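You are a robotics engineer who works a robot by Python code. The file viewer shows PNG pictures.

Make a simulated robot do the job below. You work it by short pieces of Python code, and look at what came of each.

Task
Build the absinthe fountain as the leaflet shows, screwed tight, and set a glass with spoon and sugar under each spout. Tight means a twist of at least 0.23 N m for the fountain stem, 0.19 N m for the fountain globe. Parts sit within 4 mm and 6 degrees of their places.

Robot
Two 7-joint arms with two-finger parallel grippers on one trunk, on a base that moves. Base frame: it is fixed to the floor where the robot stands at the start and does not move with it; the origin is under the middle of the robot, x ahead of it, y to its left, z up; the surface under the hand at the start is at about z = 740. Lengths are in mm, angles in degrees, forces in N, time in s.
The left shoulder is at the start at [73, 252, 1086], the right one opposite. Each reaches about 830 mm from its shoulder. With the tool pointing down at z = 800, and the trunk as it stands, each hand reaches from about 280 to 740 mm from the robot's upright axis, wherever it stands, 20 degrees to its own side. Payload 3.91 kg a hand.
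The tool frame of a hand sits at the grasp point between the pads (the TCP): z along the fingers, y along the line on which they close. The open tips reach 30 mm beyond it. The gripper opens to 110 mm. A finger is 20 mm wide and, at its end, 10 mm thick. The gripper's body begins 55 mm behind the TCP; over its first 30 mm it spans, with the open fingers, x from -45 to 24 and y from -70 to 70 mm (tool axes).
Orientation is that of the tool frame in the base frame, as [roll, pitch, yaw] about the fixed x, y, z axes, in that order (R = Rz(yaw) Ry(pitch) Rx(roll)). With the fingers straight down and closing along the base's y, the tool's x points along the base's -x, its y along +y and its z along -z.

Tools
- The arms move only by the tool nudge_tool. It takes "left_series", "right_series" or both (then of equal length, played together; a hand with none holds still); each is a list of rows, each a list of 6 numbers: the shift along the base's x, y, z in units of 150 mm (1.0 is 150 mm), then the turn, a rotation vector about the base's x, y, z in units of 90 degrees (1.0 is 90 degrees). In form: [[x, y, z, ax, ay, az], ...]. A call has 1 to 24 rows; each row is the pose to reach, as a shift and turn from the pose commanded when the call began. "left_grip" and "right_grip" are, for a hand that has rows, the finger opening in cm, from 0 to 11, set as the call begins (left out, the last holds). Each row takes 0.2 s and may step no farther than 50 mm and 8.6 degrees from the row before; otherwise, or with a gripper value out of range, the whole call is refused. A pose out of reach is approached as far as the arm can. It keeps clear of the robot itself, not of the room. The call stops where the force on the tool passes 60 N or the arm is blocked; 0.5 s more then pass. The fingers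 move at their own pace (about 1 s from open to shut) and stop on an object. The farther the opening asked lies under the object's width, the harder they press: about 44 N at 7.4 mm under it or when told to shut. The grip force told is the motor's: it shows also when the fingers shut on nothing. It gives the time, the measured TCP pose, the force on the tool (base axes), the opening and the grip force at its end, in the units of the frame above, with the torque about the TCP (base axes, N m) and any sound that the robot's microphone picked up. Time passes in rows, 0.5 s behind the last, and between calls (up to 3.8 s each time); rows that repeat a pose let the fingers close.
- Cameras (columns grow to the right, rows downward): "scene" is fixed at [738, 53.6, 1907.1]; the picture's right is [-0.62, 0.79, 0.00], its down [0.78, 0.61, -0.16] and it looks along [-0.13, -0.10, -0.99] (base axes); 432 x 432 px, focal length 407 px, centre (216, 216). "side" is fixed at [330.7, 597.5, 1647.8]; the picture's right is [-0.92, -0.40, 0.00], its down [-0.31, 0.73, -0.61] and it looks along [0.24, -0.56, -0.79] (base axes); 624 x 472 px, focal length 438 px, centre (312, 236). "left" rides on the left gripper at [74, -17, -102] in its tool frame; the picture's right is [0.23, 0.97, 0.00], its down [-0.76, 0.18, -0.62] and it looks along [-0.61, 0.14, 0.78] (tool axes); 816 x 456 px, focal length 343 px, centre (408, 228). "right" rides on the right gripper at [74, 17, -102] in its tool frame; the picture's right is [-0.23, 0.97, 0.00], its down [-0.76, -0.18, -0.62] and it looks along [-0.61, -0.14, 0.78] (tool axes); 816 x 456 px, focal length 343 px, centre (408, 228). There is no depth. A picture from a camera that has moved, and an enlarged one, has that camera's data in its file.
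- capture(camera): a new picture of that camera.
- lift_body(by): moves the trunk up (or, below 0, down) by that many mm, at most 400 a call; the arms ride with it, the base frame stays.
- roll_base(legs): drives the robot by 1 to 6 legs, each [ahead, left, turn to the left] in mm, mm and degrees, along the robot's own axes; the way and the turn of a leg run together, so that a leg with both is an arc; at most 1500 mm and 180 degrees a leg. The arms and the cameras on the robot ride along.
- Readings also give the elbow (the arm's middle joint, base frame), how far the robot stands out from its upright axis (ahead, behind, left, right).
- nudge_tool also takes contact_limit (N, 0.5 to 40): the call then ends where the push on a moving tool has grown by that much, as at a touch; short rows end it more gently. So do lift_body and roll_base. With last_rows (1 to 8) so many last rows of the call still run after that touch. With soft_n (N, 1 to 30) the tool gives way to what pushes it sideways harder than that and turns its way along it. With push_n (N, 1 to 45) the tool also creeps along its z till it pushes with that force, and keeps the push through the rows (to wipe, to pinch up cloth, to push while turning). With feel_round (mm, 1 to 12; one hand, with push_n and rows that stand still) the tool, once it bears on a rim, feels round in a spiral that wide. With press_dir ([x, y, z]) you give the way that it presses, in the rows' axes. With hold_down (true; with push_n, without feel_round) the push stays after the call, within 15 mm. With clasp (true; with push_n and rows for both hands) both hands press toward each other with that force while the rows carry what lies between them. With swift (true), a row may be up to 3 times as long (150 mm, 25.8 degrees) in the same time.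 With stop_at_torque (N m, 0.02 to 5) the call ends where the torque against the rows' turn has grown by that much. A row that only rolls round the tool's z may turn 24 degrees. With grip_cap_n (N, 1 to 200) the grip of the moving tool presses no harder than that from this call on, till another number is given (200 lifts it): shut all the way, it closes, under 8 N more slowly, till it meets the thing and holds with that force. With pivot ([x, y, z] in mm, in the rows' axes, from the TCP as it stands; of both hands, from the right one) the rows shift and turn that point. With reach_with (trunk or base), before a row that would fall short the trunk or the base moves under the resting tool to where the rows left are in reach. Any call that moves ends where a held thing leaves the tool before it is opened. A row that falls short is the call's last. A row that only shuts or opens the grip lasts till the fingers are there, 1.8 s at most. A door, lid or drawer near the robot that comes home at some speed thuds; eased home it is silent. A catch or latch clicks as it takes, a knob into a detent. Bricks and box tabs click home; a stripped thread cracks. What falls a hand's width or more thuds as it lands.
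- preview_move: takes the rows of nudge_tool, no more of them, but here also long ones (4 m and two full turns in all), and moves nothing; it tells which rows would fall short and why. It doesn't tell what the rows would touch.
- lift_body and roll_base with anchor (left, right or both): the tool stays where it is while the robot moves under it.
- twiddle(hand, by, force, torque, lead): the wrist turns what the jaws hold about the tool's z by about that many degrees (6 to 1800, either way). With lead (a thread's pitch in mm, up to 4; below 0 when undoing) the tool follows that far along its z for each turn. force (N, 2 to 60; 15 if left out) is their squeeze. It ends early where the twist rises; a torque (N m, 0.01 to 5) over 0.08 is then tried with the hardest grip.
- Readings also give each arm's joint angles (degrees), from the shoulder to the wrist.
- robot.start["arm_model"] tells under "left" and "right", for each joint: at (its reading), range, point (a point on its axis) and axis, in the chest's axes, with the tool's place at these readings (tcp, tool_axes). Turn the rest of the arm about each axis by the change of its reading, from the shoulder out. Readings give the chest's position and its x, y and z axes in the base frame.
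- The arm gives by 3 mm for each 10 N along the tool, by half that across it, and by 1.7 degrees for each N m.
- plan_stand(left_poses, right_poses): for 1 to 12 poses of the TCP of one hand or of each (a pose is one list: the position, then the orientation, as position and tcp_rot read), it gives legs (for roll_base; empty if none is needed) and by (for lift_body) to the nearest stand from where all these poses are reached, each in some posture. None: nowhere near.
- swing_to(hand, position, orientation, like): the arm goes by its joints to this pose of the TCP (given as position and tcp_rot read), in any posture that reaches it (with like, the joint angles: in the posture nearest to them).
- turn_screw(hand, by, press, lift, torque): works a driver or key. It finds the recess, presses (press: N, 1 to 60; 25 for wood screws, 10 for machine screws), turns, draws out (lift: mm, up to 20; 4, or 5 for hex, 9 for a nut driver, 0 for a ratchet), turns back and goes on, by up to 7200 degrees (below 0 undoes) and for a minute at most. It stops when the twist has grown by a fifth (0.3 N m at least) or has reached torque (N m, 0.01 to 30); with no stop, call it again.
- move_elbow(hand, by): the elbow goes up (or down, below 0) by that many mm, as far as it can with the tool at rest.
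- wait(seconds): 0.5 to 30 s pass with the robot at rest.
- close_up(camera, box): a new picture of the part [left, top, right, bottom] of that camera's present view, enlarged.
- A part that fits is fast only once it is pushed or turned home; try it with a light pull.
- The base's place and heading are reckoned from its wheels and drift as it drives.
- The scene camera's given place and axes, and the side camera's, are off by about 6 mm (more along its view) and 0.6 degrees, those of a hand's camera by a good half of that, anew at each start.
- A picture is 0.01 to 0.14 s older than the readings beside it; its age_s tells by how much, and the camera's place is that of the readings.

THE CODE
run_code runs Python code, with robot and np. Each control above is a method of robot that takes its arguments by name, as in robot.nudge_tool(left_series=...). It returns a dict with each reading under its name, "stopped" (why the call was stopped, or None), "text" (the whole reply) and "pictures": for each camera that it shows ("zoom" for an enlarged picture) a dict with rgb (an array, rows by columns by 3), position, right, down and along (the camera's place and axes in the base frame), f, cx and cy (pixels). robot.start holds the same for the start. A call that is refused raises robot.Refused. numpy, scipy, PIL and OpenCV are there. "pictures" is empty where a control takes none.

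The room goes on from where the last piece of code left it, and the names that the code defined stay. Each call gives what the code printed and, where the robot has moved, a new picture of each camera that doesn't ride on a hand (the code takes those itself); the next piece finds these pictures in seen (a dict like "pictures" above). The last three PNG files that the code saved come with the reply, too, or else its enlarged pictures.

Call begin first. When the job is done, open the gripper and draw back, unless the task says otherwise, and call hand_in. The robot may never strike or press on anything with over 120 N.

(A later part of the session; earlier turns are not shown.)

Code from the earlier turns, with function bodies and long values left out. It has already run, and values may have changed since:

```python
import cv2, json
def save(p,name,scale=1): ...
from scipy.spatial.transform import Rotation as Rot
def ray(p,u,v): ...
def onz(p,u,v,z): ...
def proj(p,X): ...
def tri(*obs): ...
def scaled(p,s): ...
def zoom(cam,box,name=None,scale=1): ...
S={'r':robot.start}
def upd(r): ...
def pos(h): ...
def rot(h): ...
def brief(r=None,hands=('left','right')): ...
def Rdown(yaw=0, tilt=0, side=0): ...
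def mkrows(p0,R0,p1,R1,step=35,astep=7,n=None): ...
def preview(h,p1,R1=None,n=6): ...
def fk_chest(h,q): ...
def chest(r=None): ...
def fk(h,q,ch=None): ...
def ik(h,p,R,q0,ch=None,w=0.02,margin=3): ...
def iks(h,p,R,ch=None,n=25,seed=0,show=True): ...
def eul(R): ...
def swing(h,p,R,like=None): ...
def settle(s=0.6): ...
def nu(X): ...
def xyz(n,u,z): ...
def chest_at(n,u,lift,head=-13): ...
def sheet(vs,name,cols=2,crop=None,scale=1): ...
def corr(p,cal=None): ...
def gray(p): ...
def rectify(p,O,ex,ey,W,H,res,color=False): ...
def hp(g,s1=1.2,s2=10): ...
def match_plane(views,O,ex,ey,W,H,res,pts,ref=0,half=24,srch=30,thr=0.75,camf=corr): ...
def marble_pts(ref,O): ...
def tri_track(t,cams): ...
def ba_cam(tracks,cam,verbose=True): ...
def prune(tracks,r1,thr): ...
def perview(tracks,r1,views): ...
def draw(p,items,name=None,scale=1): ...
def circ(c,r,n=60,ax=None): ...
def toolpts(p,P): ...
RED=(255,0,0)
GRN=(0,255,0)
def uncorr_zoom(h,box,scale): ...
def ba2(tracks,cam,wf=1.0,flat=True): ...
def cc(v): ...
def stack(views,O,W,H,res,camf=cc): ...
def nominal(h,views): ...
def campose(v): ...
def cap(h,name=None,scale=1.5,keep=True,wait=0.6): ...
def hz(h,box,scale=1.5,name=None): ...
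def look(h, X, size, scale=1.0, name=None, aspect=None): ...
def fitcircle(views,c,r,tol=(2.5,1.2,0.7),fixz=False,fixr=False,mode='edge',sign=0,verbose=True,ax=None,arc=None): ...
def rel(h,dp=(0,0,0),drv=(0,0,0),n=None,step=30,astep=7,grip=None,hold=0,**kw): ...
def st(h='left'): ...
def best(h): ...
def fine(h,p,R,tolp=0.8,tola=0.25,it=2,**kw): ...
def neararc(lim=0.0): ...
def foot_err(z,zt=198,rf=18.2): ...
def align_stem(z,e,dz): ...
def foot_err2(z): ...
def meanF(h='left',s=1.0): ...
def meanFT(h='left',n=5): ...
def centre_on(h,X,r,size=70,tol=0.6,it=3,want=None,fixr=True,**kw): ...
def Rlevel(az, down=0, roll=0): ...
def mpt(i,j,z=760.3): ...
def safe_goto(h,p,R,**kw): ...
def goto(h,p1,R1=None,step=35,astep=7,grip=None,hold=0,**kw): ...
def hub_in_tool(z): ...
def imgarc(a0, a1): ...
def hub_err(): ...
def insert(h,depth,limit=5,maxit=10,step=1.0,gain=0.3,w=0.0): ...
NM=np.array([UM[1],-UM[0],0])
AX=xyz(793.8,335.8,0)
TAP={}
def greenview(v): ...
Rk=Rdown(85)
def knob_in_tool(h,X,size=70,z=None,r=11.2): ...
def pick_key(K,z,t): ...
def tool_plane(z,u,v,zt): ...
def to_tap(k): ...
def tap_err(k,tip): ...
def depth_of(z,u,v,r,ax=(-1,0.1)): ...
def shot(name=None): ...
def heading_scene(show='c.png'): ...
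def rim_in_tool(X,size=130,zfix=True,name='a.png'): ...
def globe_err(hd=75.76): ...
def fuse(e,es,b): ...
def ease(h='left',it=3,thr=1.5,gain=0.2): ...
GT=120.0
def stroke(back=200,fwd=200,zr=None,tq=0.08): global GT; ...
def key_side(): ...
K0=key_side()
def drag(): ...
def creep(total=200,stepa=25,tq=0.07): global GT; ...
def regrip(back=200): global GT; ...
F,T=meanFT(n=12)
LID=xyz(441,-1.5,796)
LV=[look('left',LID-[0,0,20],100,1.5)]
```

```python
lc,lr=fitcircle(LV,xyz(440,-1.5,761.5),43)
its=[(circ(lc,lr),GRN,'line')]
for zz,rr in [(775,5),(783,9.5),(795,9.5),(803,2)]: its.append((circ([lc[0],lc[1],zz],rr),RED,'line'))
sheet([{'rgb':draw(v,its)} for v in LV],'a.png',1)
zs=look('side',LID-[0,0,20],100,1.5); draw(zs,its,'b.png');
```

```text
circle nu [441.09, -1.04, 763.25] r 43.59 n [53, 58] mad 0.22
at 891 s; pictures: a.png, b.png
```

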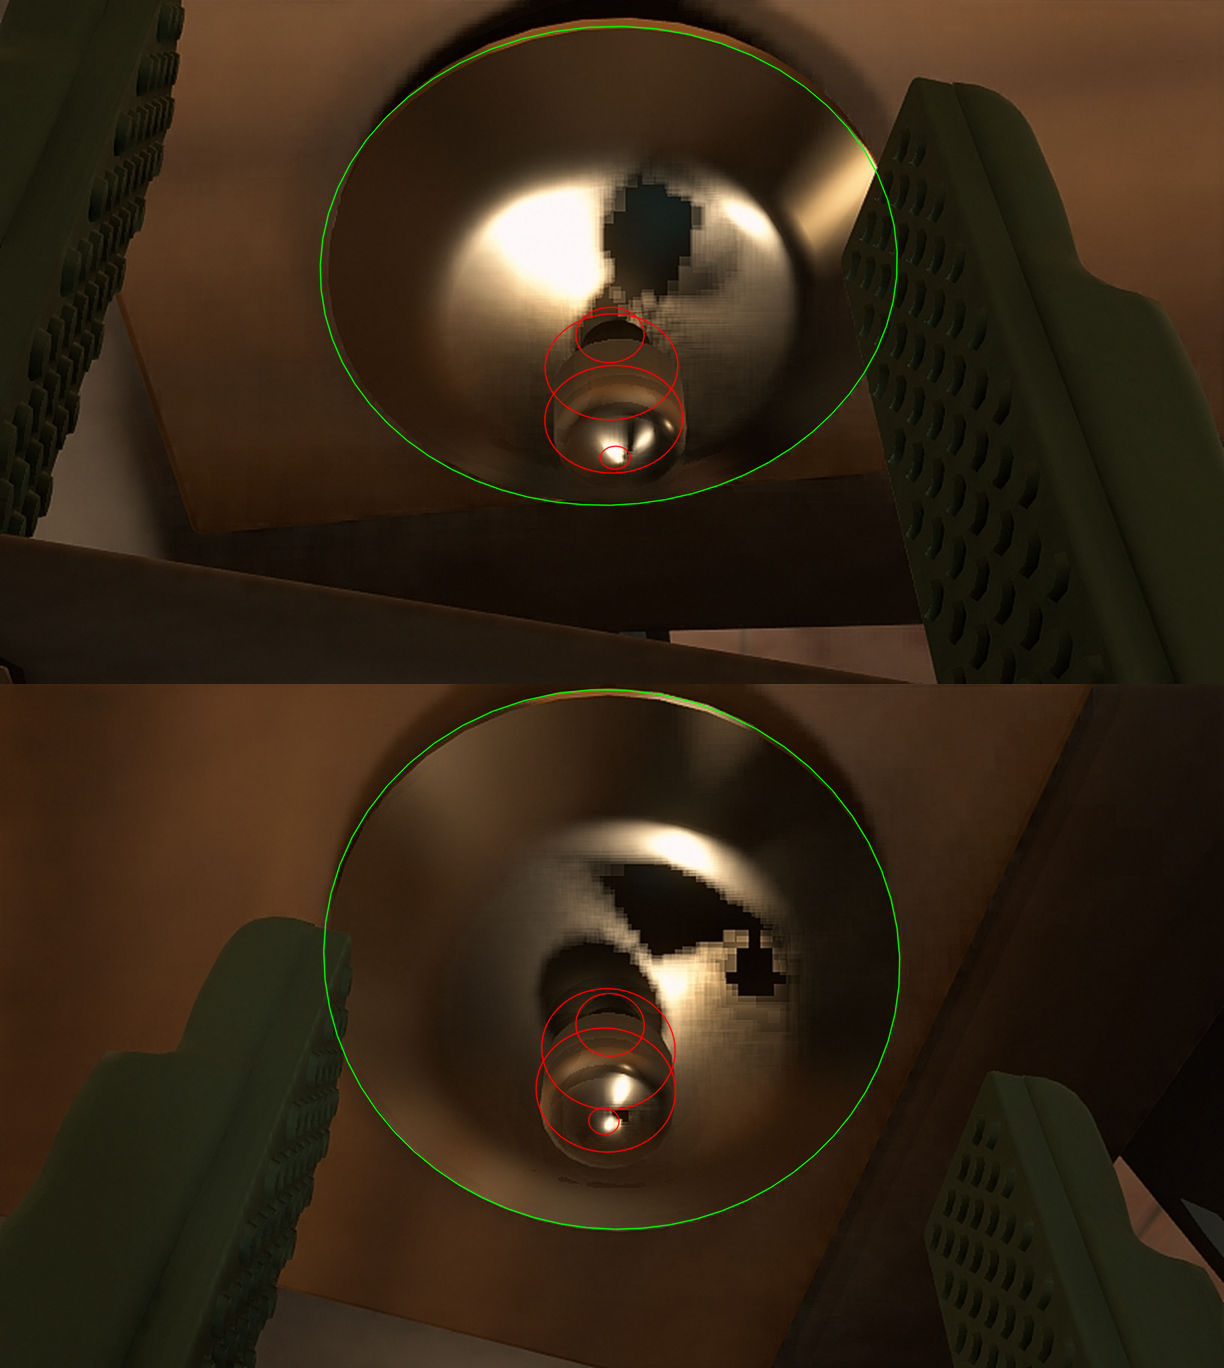

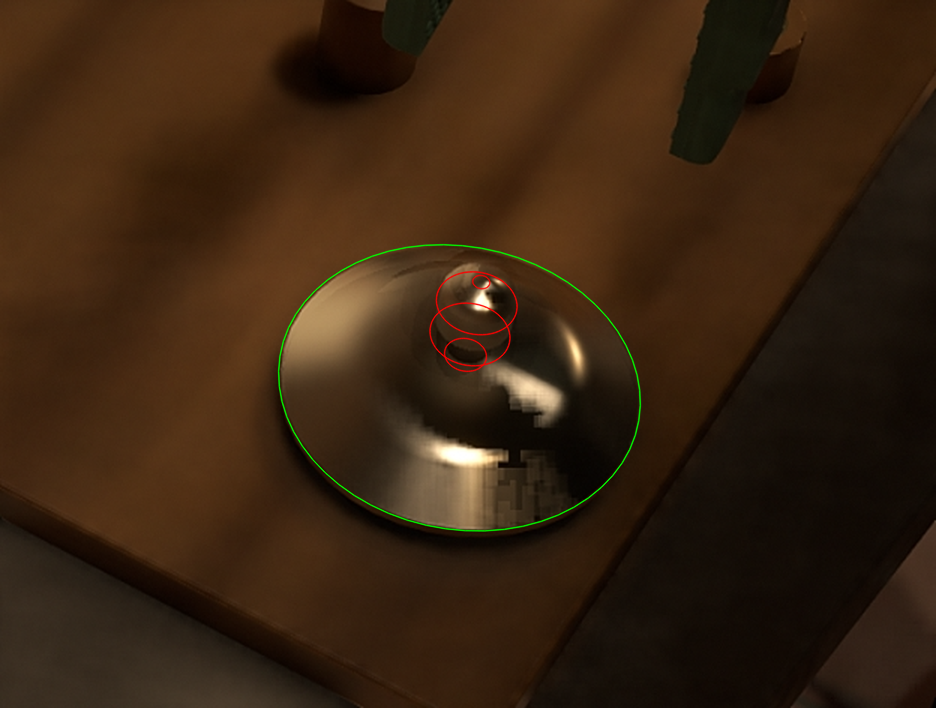

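```python
LID=xyz(440.8,-1.6,762.5)
safe_goto('left',LID+[0,0,90],Rk,grip=4.5,step=15); fine('left',LID+[0,0,90],Rk)
def lid_in_tool(X,name='a.png',arc=imgarc(-30,210)):
    settle(); z=look('left',X,110,1.5)
    c,r_=fitcircle([z],X,43.2,fixz=True,tol=(2.5,1.2,0.7),verbose=False,arc=arc)
    t=z['tR'].inv().apply(c-z['tp']); print('lid in tool',t,'nu',nu(c),'r',round(r_,2))
    if name: draw(z,[(circ(c,r_),GRN,'line'),(circ([c[0],c[1],c[2]+36],9),RED,'line')],name)
    return z,c,t
z,c,t=lid_in_tool(LID,arc=None)
r=rel('left',z['tR'].apply([t[0],t[1],0])+[0,0,-(t[2]-52.5)],step=6,contact_limit=3); assert not r['stopped']
z,c,t=lid_in_tool(LID,arc=None)
if np.linalg.norm(t[:2])>0.9:
    rel('left',z['tR'].apply([t[0],t[1],0])*0.7,hold=1); z,c,t=lid_in_tool(LID,arc=None)
rel('left',grip=0,hold=3,grip_cap_n=30); print(meanF()); st()
r=rel('left',[0,0,40],step=5,contact_limit=10); print(meanF()); st()
v=cap('left',keep=False); z,c,tl=lid_in_tool(toolpts(v,t),name='b.png')
zs=look('side',c,120,1.5,'c.png')
```

```text
lid in tool [-1.2 -0.4 89.6] nu [441.   -0.7 762.5] r 43.42
lid in tool [-0.5 -1.1 51.7] nu [442.    0.1 762.5] r 43.61
lid in tool [ 0.2 -0.2 51.8] nu [441.6  -0.8 762.5] r 43.63
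[-0.2  0.1 -0. ]
left nu [441.2, -0.0, 814.2] [179.9, 0.0, -95.0] F [-0.6, 0.2, 0.9] T [-0.02, 0.02, -0.03] w 16.7 gf 28.0 q [81.6, 16.1, -129.8, 122.4, -129.6, 64.3, 38.9] elb [560.0, 242.0, 1156.0]
[ 0.  -0.1 -0.8]
left nu [441.4, 1.1, 854.5] [-180.0, 0.0, -95.0] F [0.3, 0.1, -0.7] T [0.01, 0.0, 0.03] w 16.7 gf 27.7 q [86.3, 17.2, -127.4, 128.3, -125.6, 66.8, 39.9] elb [563.0, 245.0, 1183.0]
lid in tool [ 0.4  0.  51.8] nu [440.    1.3 803. ] r 43.45
at 906 s; pictures: scene, side, a.png, b.png, c.png
```

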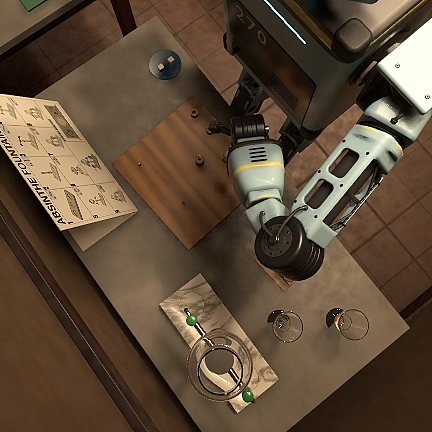

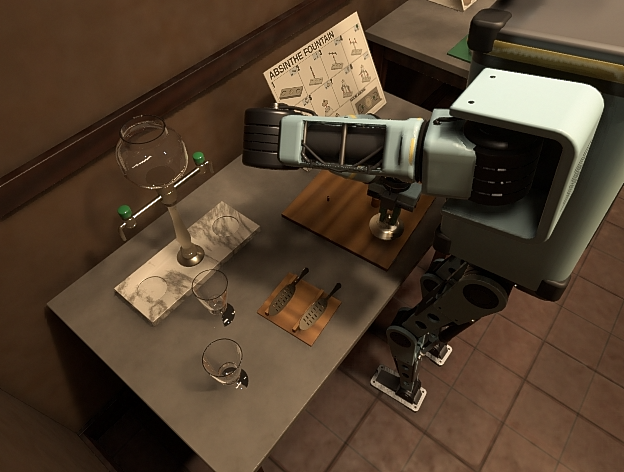

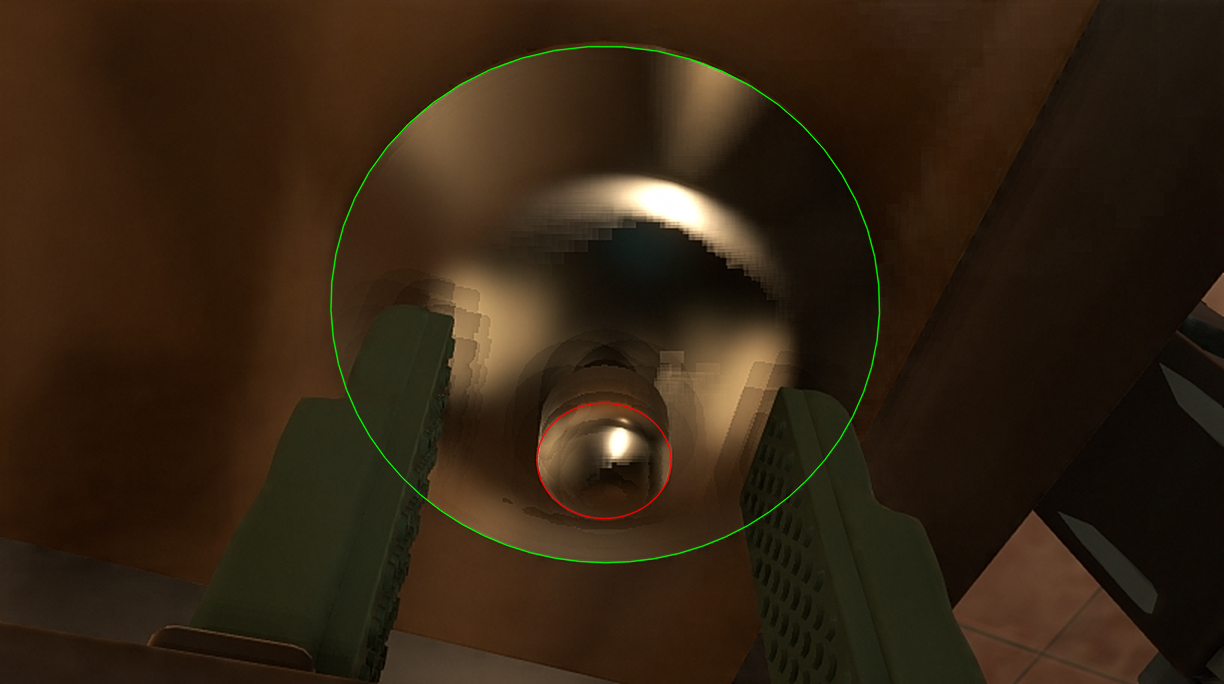

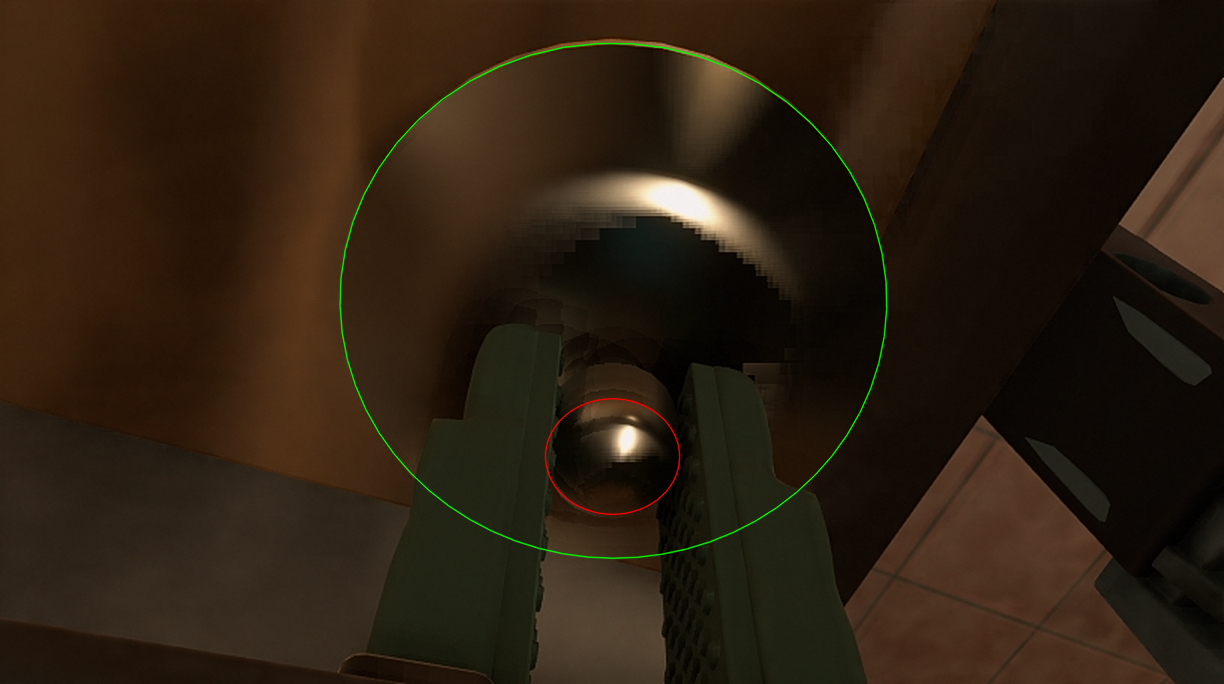

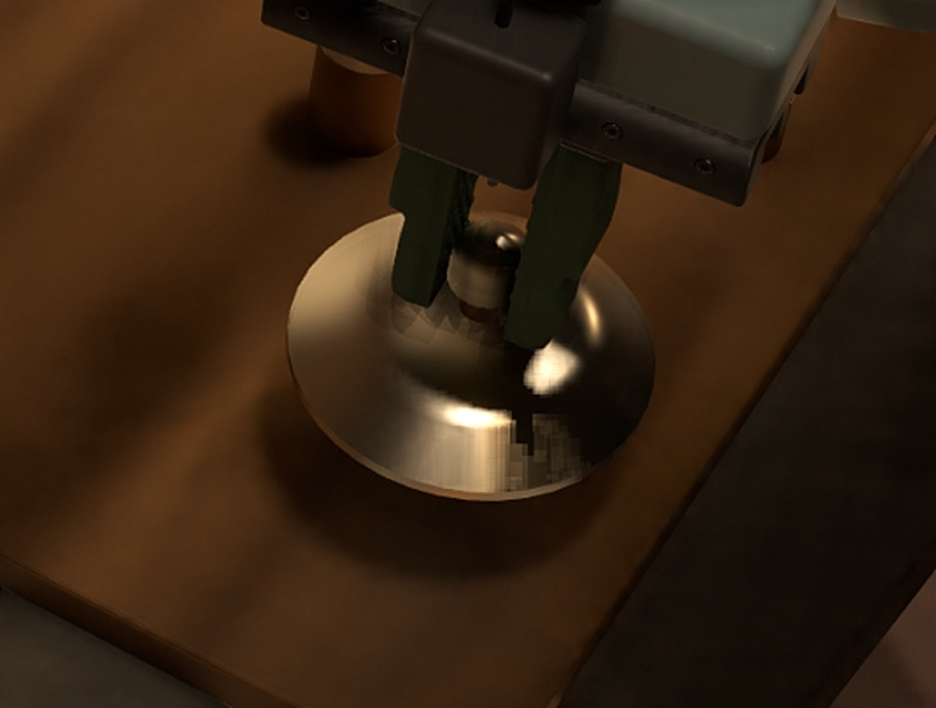

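```python
safe_goto('left',xyz(520,0,1000),Rdown(100),step=25)
safe_goto('left',xyz(670,120,1250),Rdown(140),step=25); st()
safe_goto('left',AX+[0,0,1250],Rdown(150),step=15); fine('left',AX+[0,0,1250],Rdown(150)); settle(); st()
def lid_err(arc=imgarc(20,160)):
    settle(); z=look('left',AX+[0,0,1165],140,1.5)
    g,r_=fitcircle([z],AX+[0,0,1150.2],40.2,fixz=True,fixr=True,sign=1,tol=(2.5,1.2,0.7),verbose=False,arc=arc)
    l=toolpts(z,[0.4,0,60]); print('mouth',nu(g),'lid',nu(l),'err',nu(g-l))
    draw(z,[(circ(g,40.2),GRN,'line'),(circ(toolpts(z,[0.4,0,51.8]),43.4),RED,'line')],'a.png'); return g-l
e=lid_err()
zs=look('side',AX+[0,0,1170],140,1.5,'c.png')
```

```text
left nu [670.1, 123.1, 1247.5] [180.0, 0.2, -40.5] F [-0.5, -0.3, -2.1] T [-0.03, -0.02, -0.02] w 16.7 gf 27.3 q [126.9, 40.6, -99.8, 99.5, -65.8, 96.5, 30.9] elb [487.0, 363.0, 1391.0]
left nu [793.7, 335.8, 1250.3] [179.5, -0.1, -29.9] F [0.3, -0.3, -1.2] T [0.0, -0.01, 0.01] w 16.7 gf 27.7 q [121.5, 41.9, -103.5, 55.1, -76.5, 102.9, -4.4] elb [495.0, 373.0, 1365.0]
mouth [ 793.   335.8 1150.2] lid [ 792.8  335.6 1189.2] err [  0.2   0.2 -39. ]
at 921 s; pictures: scene, side, a.png, c.png
```

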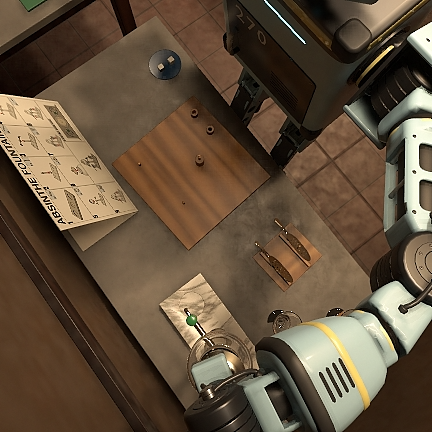

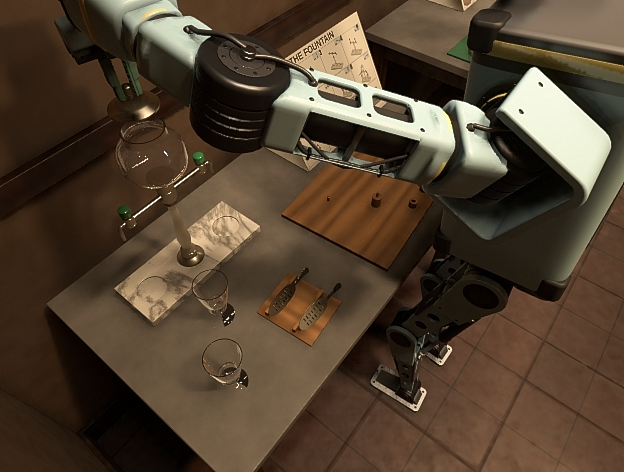

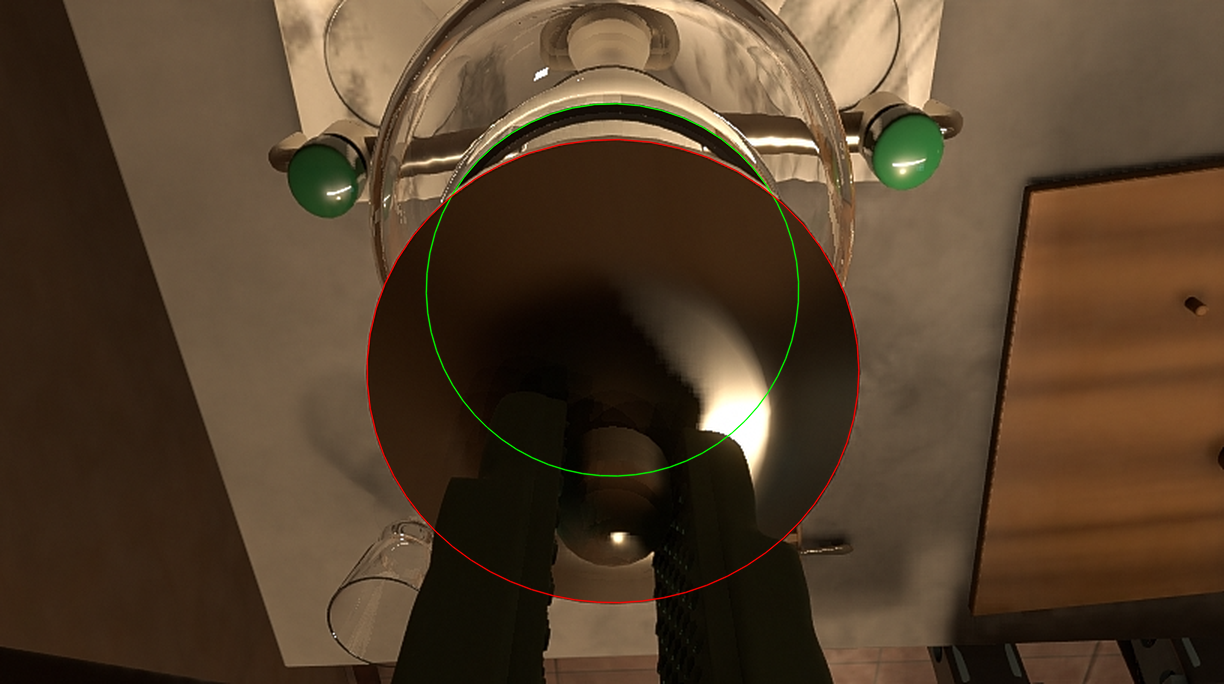

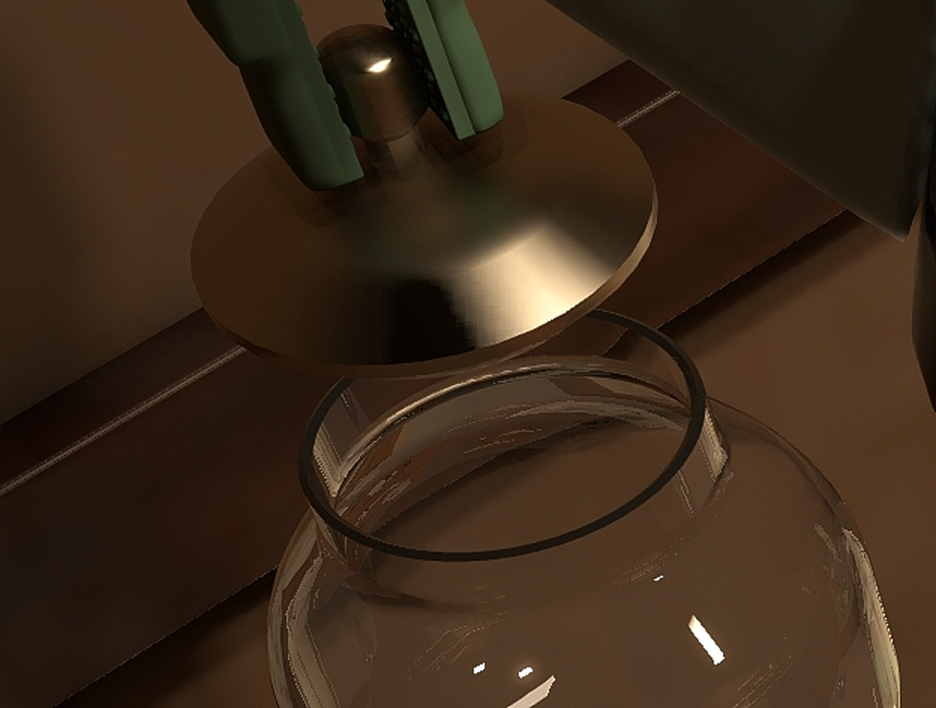

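```python
rel('left',[e[0],e[1],-26],step=5,contact_limit=3); settle(); st()
r=rel('left',[0,0,-26],n=24,contact_limit=3); print(meanF()); st()
zs=look('side',AX+[0,0,1160],140,1.5,'c.png')
```

```text
left nu [792.5, 336.8, 1223.0] [179.5, -0.1, -29.9] F [0.3, -0.6, -1.0] T [0.0, -0.01, -0.02] w 16.7 gf 27.1 q [121.6, 43.7, -106.9, 58.8, -75.0, 99.0, -3.3] elb [494.0, 382.0, 1357.0]
STOP: stopped in row 22 (left hand): the force on the tool changed by as much as was asked; the commanded pose now lies on the row's line, as far along as the tool got
[0.4 0.  0.2]
left nu [793.4, 336.0, 1203.3] [179.9, -0.1, -29.9] F [0.2, -0.4, 0.3] T [0.03, 0.01, 0.01] w 16.7 gf 27.3 q [119.9, 44.8, -106.9, 61.1, -75.7, 96.9, -2.2] elb [491.0, 383.0, 1346.0]
at 929 s; pictures: scene, side, c.png
```

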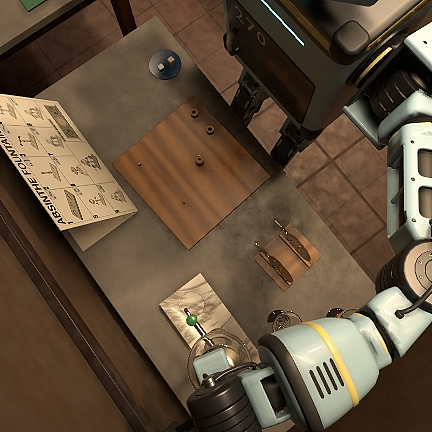

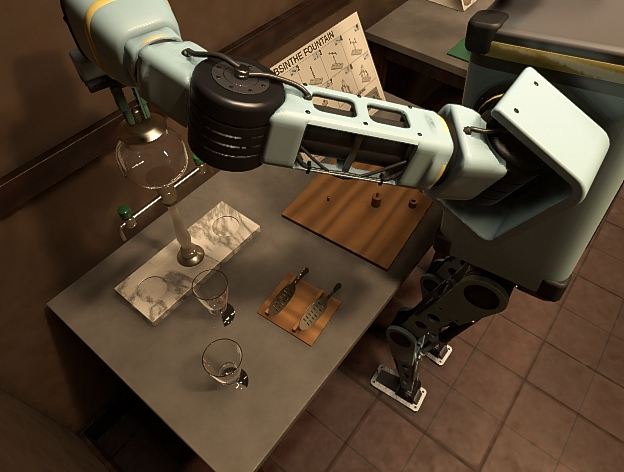

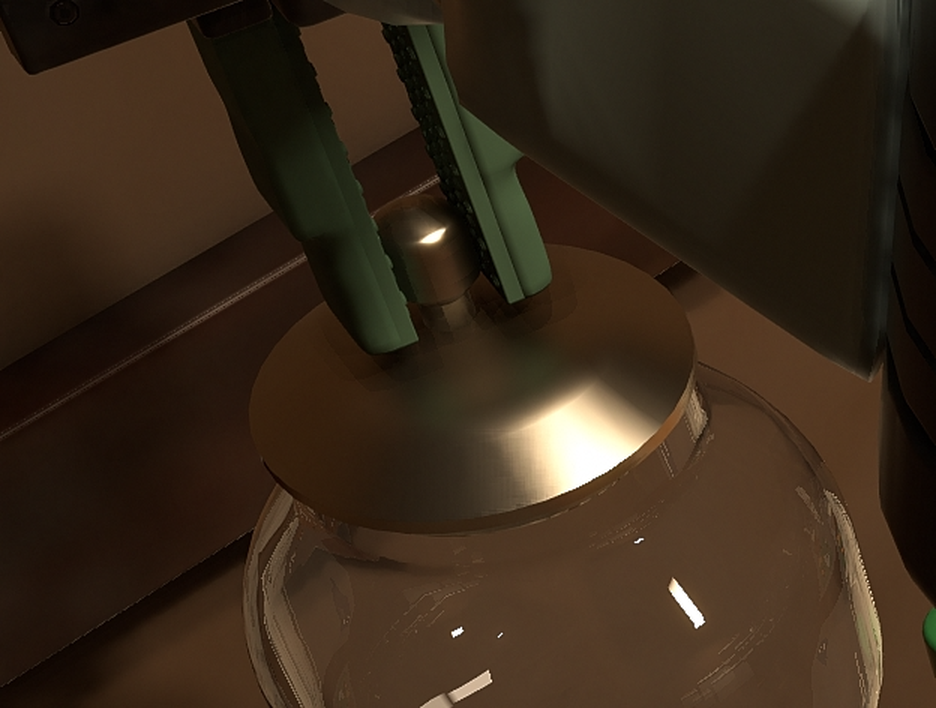

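```python
rel('left',grip=4.5,hold=4); rel('left',[0,0,48],step=10); st()
safe_goto('left',xyz(660,130,1250),Rdown(110),grip=11)
safe_goto('left',xyz(600,-100,1100),Rdown(60)); st()
LFV=[]
for p,R in [(xyz(640,-230,1000),Rdown(-25,10)),(xyz(660,-290,960),Rdown(-45,10))]:
    t=preview('left',p,R,n=10); print(t)
    if 'every' in t:
        goto('left',p,R); st(); LFV.append(corr(cap('left')))
sheet(LFV,'a.png',1,None,1.4)
```

```text
left nu [792.6, 335.9, 1252.9] [179.9, -0.1, -29.9] F [0.2, -0.1, 0.7] T [0.01, -0.04, 0.02] w 44.9 gf 0.1 q [123.4, 41.9, -105.6, 55.4, -75.3, 102.5, -4.5] elb [495.0, 375.0, 1364.0]
left nu [599.8, -98.2, 1101.0] [-179.8, 0.4, -119.6] F [0.3, -0.5, -0.5] T [0.03, -0.04, 0.02] w 109.9 gf 0.0 q [111.0, 10.9, -98.5, 104.0, -78.4, 81.5, -15.5] elb [575.0, 205.0, 1334.0]
every row is in reach
left nu [638.5, -232.1, 1000.7] [-179.9, 10.2, 154.7] F [-0.6, 0.7, -0.2] T [0.02, -0.01, -0.01] w 109.9 gf 0.0 q [100.0, -12.4, -105.7, 77.8, -94.2, 72.6, -100.4] elb [571.0, 69.0, 1268.0]
left hand would fall short: row 8, 9, 10 (row 8: the arm would meet the robot's body; short by 7.0 mm and 2.0 degrees; no clear posture reaches the last pose from here; it does with the base -71.0 mm ahead and -71.0 to the left; it does with the tool turned by [-10.0, 10.0, -3.0] degrees about the base axes; with reach_with the robot looks for a place from which the rows are in reach)
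at 943 s; pictures: scene, side, a.png
```

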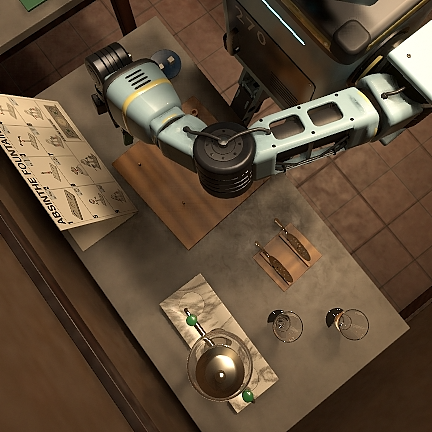

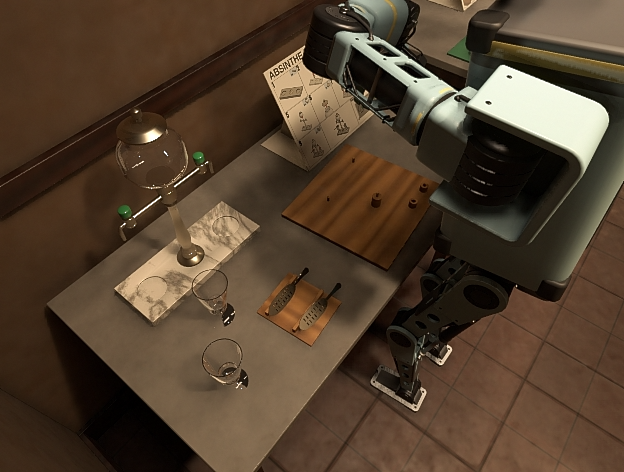

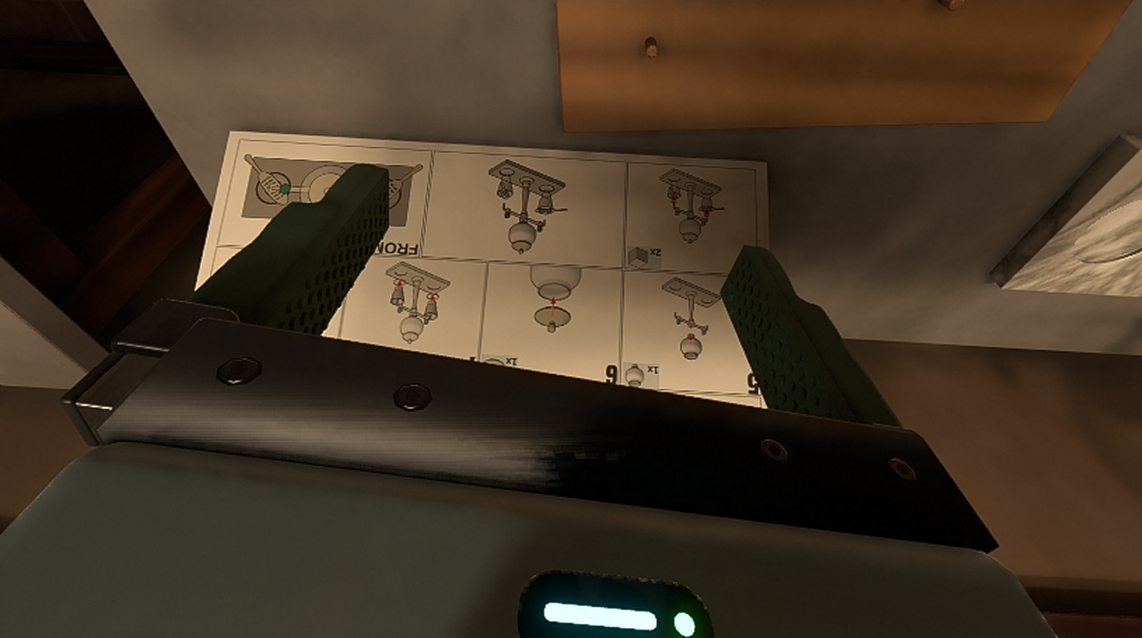

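```python
v1=LFV[0]
safe_goto('left',xyz(660,-235,980),Rdown(-50,20)); st()
v2=corr(cap('left')); save(v2,'b.png',1.4)
zs=look('scene',xyz(800,-300,850),480,2.2,'c.png')
```

```text
left nu [660.6, -233.2, 978.6] [179.9, 19.4, 130.0] F [-0.2, -0.5, 0.4] T [-0.01, 0.01, -0.04] w 109.9 gf 0.1 q [98.5, -8.3, -109.1, 82.1, -103.8, 60.2, -120.2] elb [579.0, 94.0, 1258.0]
at 945 s; pictures: scene, side, b.png, c.png
```

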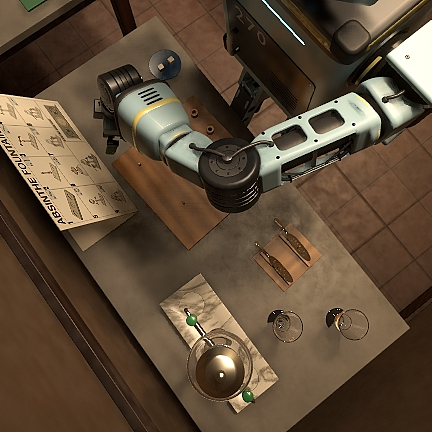

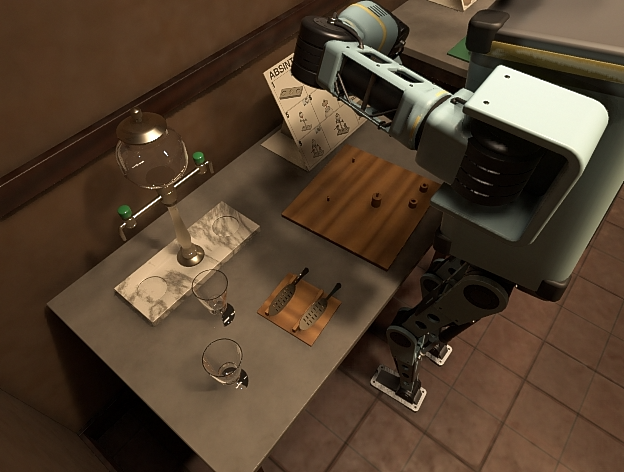

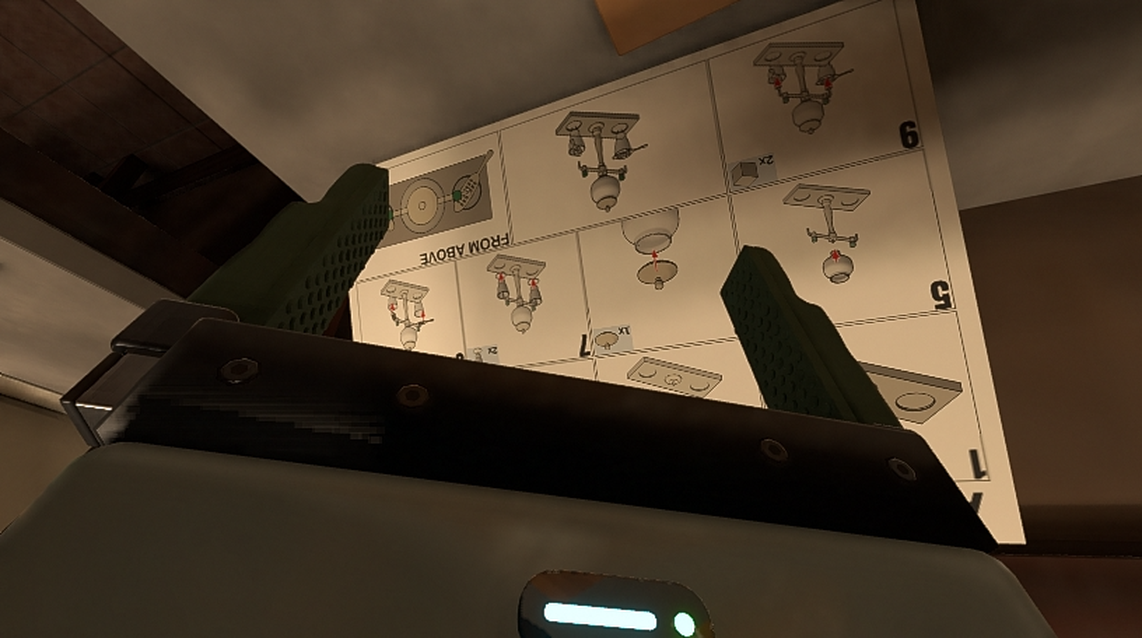

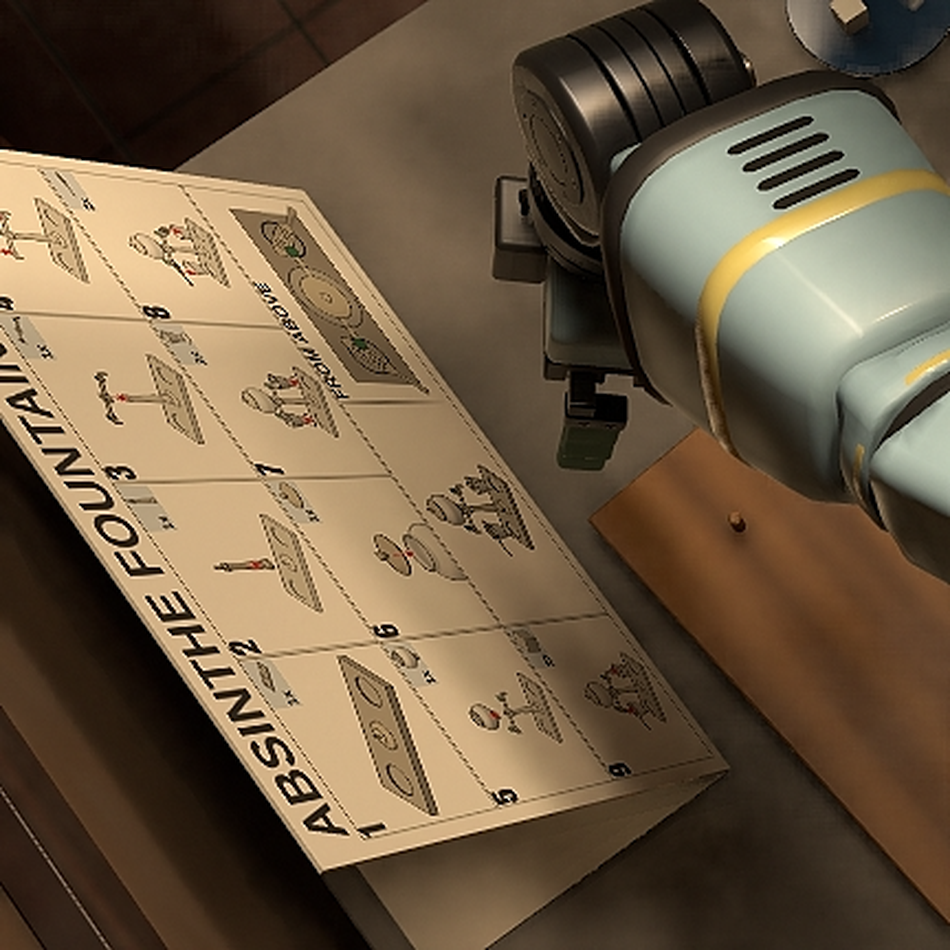

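```python
BL,e1=tri((zs,728,769),(v1,767/1.4,162/1.4)); BR,e2=tri((zs,305,191),(v1,230/1.4,131/1.4)); TL,e3=tri((zs,322,870),(v2,1026/1.4,544/1.4))
print(nu(BL),e1,nu(BR),e2,nu(TL),e3)
ex=(BR-BL)/np.linalg.norm(BR-BL); ey=BL-TL; print(np.linalg.norm(BR-BL),np.linalg.norm(ey),ex@ey/np.linalg.norm(ey)); ey-=ex*(ex@ey); ey/=np.linalg.norm(ey)
safe_goto('left',xyz(660,-235,980),Rdown(-72,22)); st()
PC=BL+ex*335-ey*50
zA=look('left',PC,120,1.5); v3=corr(cap('left'))
zB=look('scene',PC,170,2)
O_=BL+ex*255-ey*100
ra=rectify(zA,O_,ex,ey,1500,900,0.11,True); rb=rectify(zB,O_,ex,ey,1500,900,0.11,True)
save({'rgb':np.clip(ra*1.4,0,255)},'a.png'); save({'rgb':rb},'b.png')
zC=look('left',BL+ex*190-ey*50,120,1.5); save({'rgb':np.clip(rectify(zC,BL+ex*130-ey*100,ex,ey,1100,900,0.11,True)*1.5,0,255)},'c.png')
```

```text
[746.1 -86.9 743.4] [1.1, 1.1] [ 731.2 -505.3  745.9] [1.6, 1.6] [ 895.4  -92.4 1004.8] [0.6, 0.6]
418.60079749420373 301.0938432418288 -0.0054484458226377866
left nu [660.8, -236.4, 980.1] [-179.8, 22.2, 108.2] F [0.6, -0.4, 0.2] T [0.01, 0.0, -0.01] w 109.9 gf 0.0 q [97.4, -4.6, -108.0, 83.4, -100.8, 53.0, -145.2] elb [579.0, 116.0, 1252.0]
at 948 s; pictures: scene, side, a.png, b.png, c.png
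```

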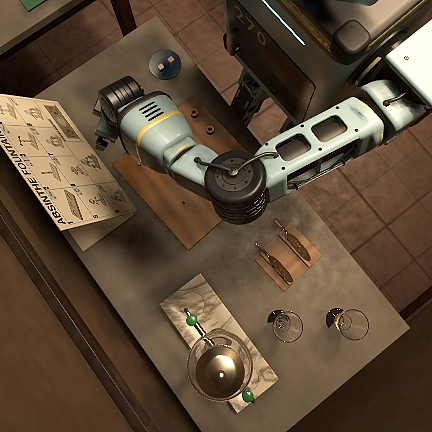

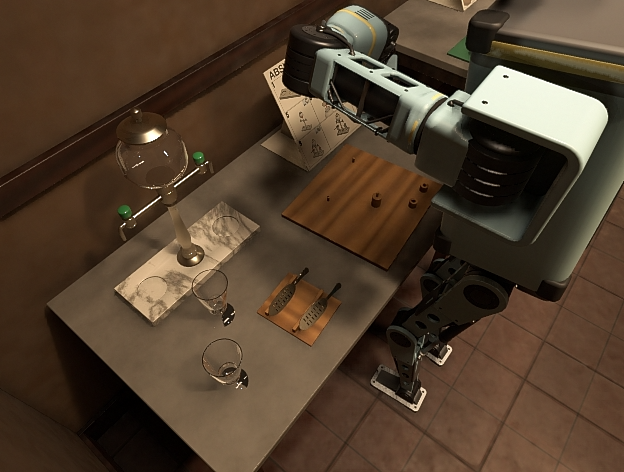

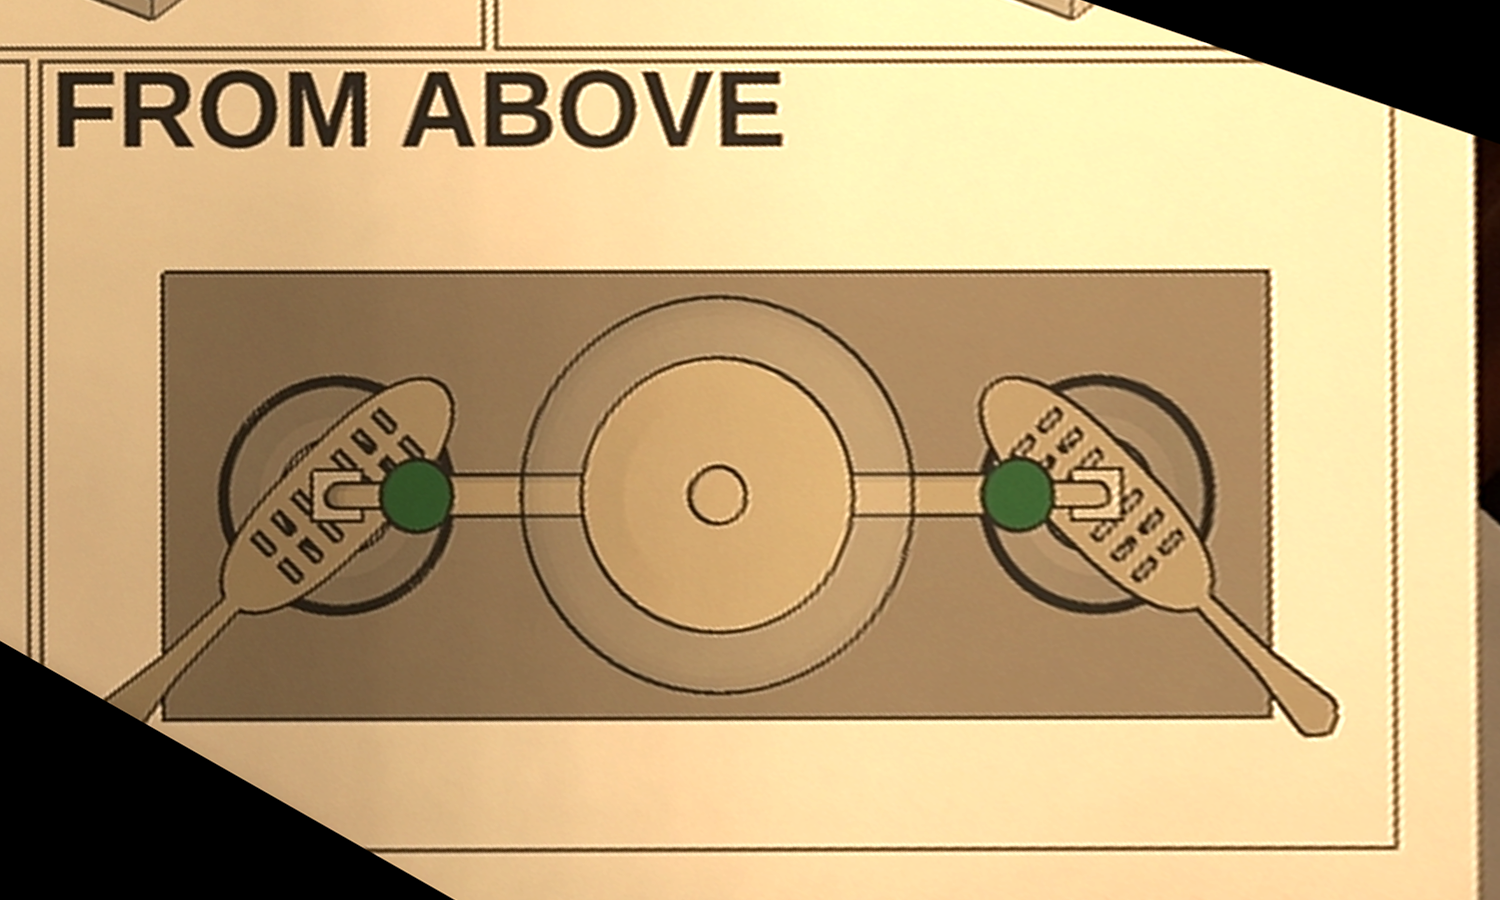

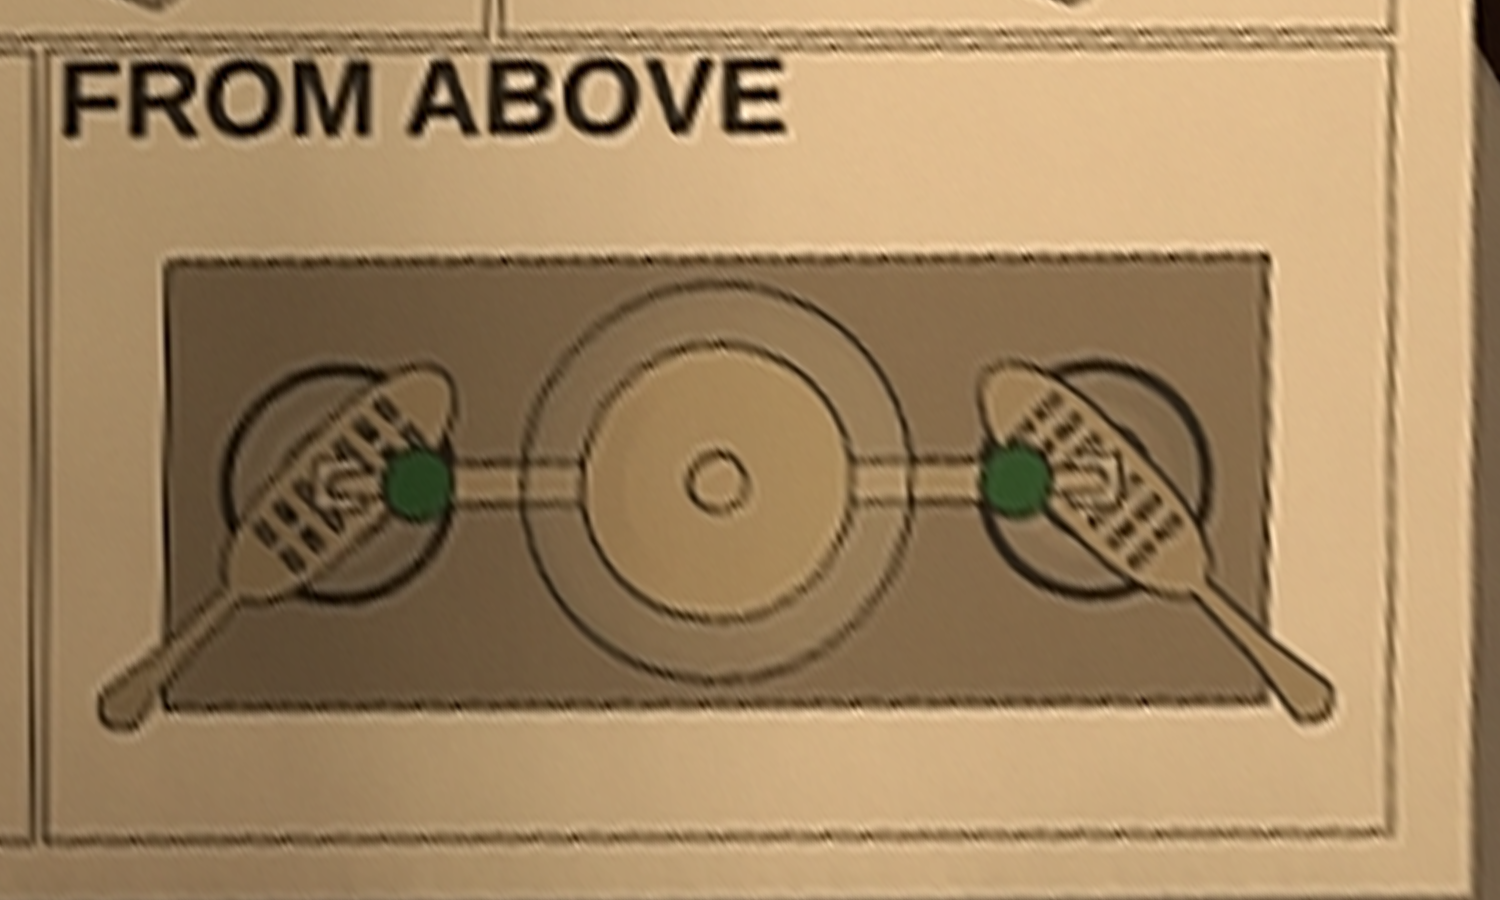

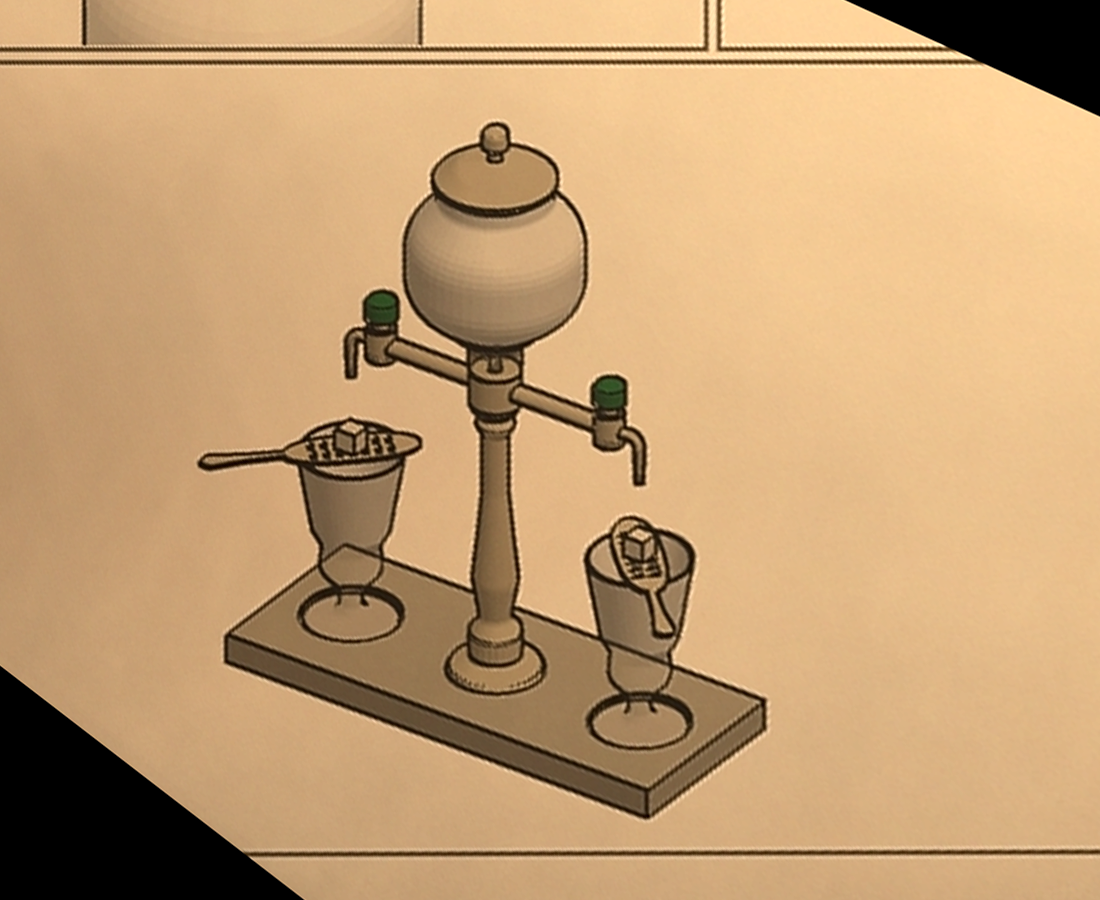

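```python
safe_goto('left',xyz(600,-100,1050),Rdown(40),grip=11)
SP=xyz(520,250,790)
SPV=[]
for p,R in [(xyz(500,120,980),Rdown(77,15)),(xyz(470,240,960),Rdown(0,0)),(xyz(560,240,960),Rdown(167,-10))]:
    t=preview('left',p,R,n=10); print(t)
    if 'every' in t:
        goto('left',p,R); st(); SPV.append(look('left',SP,170,1.5))
sheet(SPV,'a.png',1,None,0.9)
SPS=look('scene',SP,220,2.4,'b.png')
```

```text
every row is in reach
left nu [501.9, 121.9, 979.7] [179.8, 14.8, -103.1] F [-0.2, -0.2, -0.1] T [0.02, 0.03, 0.04] w 109.9 gf 0.1 q [105.9, 37.9, -120.7, 138.3, -102.2, 82.7, 10.6] elb [530.0, 355.0, 1282.0]
left hand would fall short: row 4, 5, 6, 7, 8, 9, 10 (row 4: joint 4 at its end (1 is at the shoulder); short by 7.0 mm and 4.0 degrees; the last pose is in reach with the trunk moved by -350.0 mm; with reach_with the robot looks for a place from which the rows are in reach)
every row is in reach
left nu [561.2, 240.7, 959.4] [179.9, -10.1, -12.8] F [-0.7, -0.4, -0.8] T [0.02, -0.02, 0.01] w 109.9 gf 0.1 q [100.7, 74.0, -117.8, 134.2, -116.8, 67.6, 66.1] elb [372.0, 482.0, 1251.0]
at 960 s; pictures: scene, side, a.png, b.png
```

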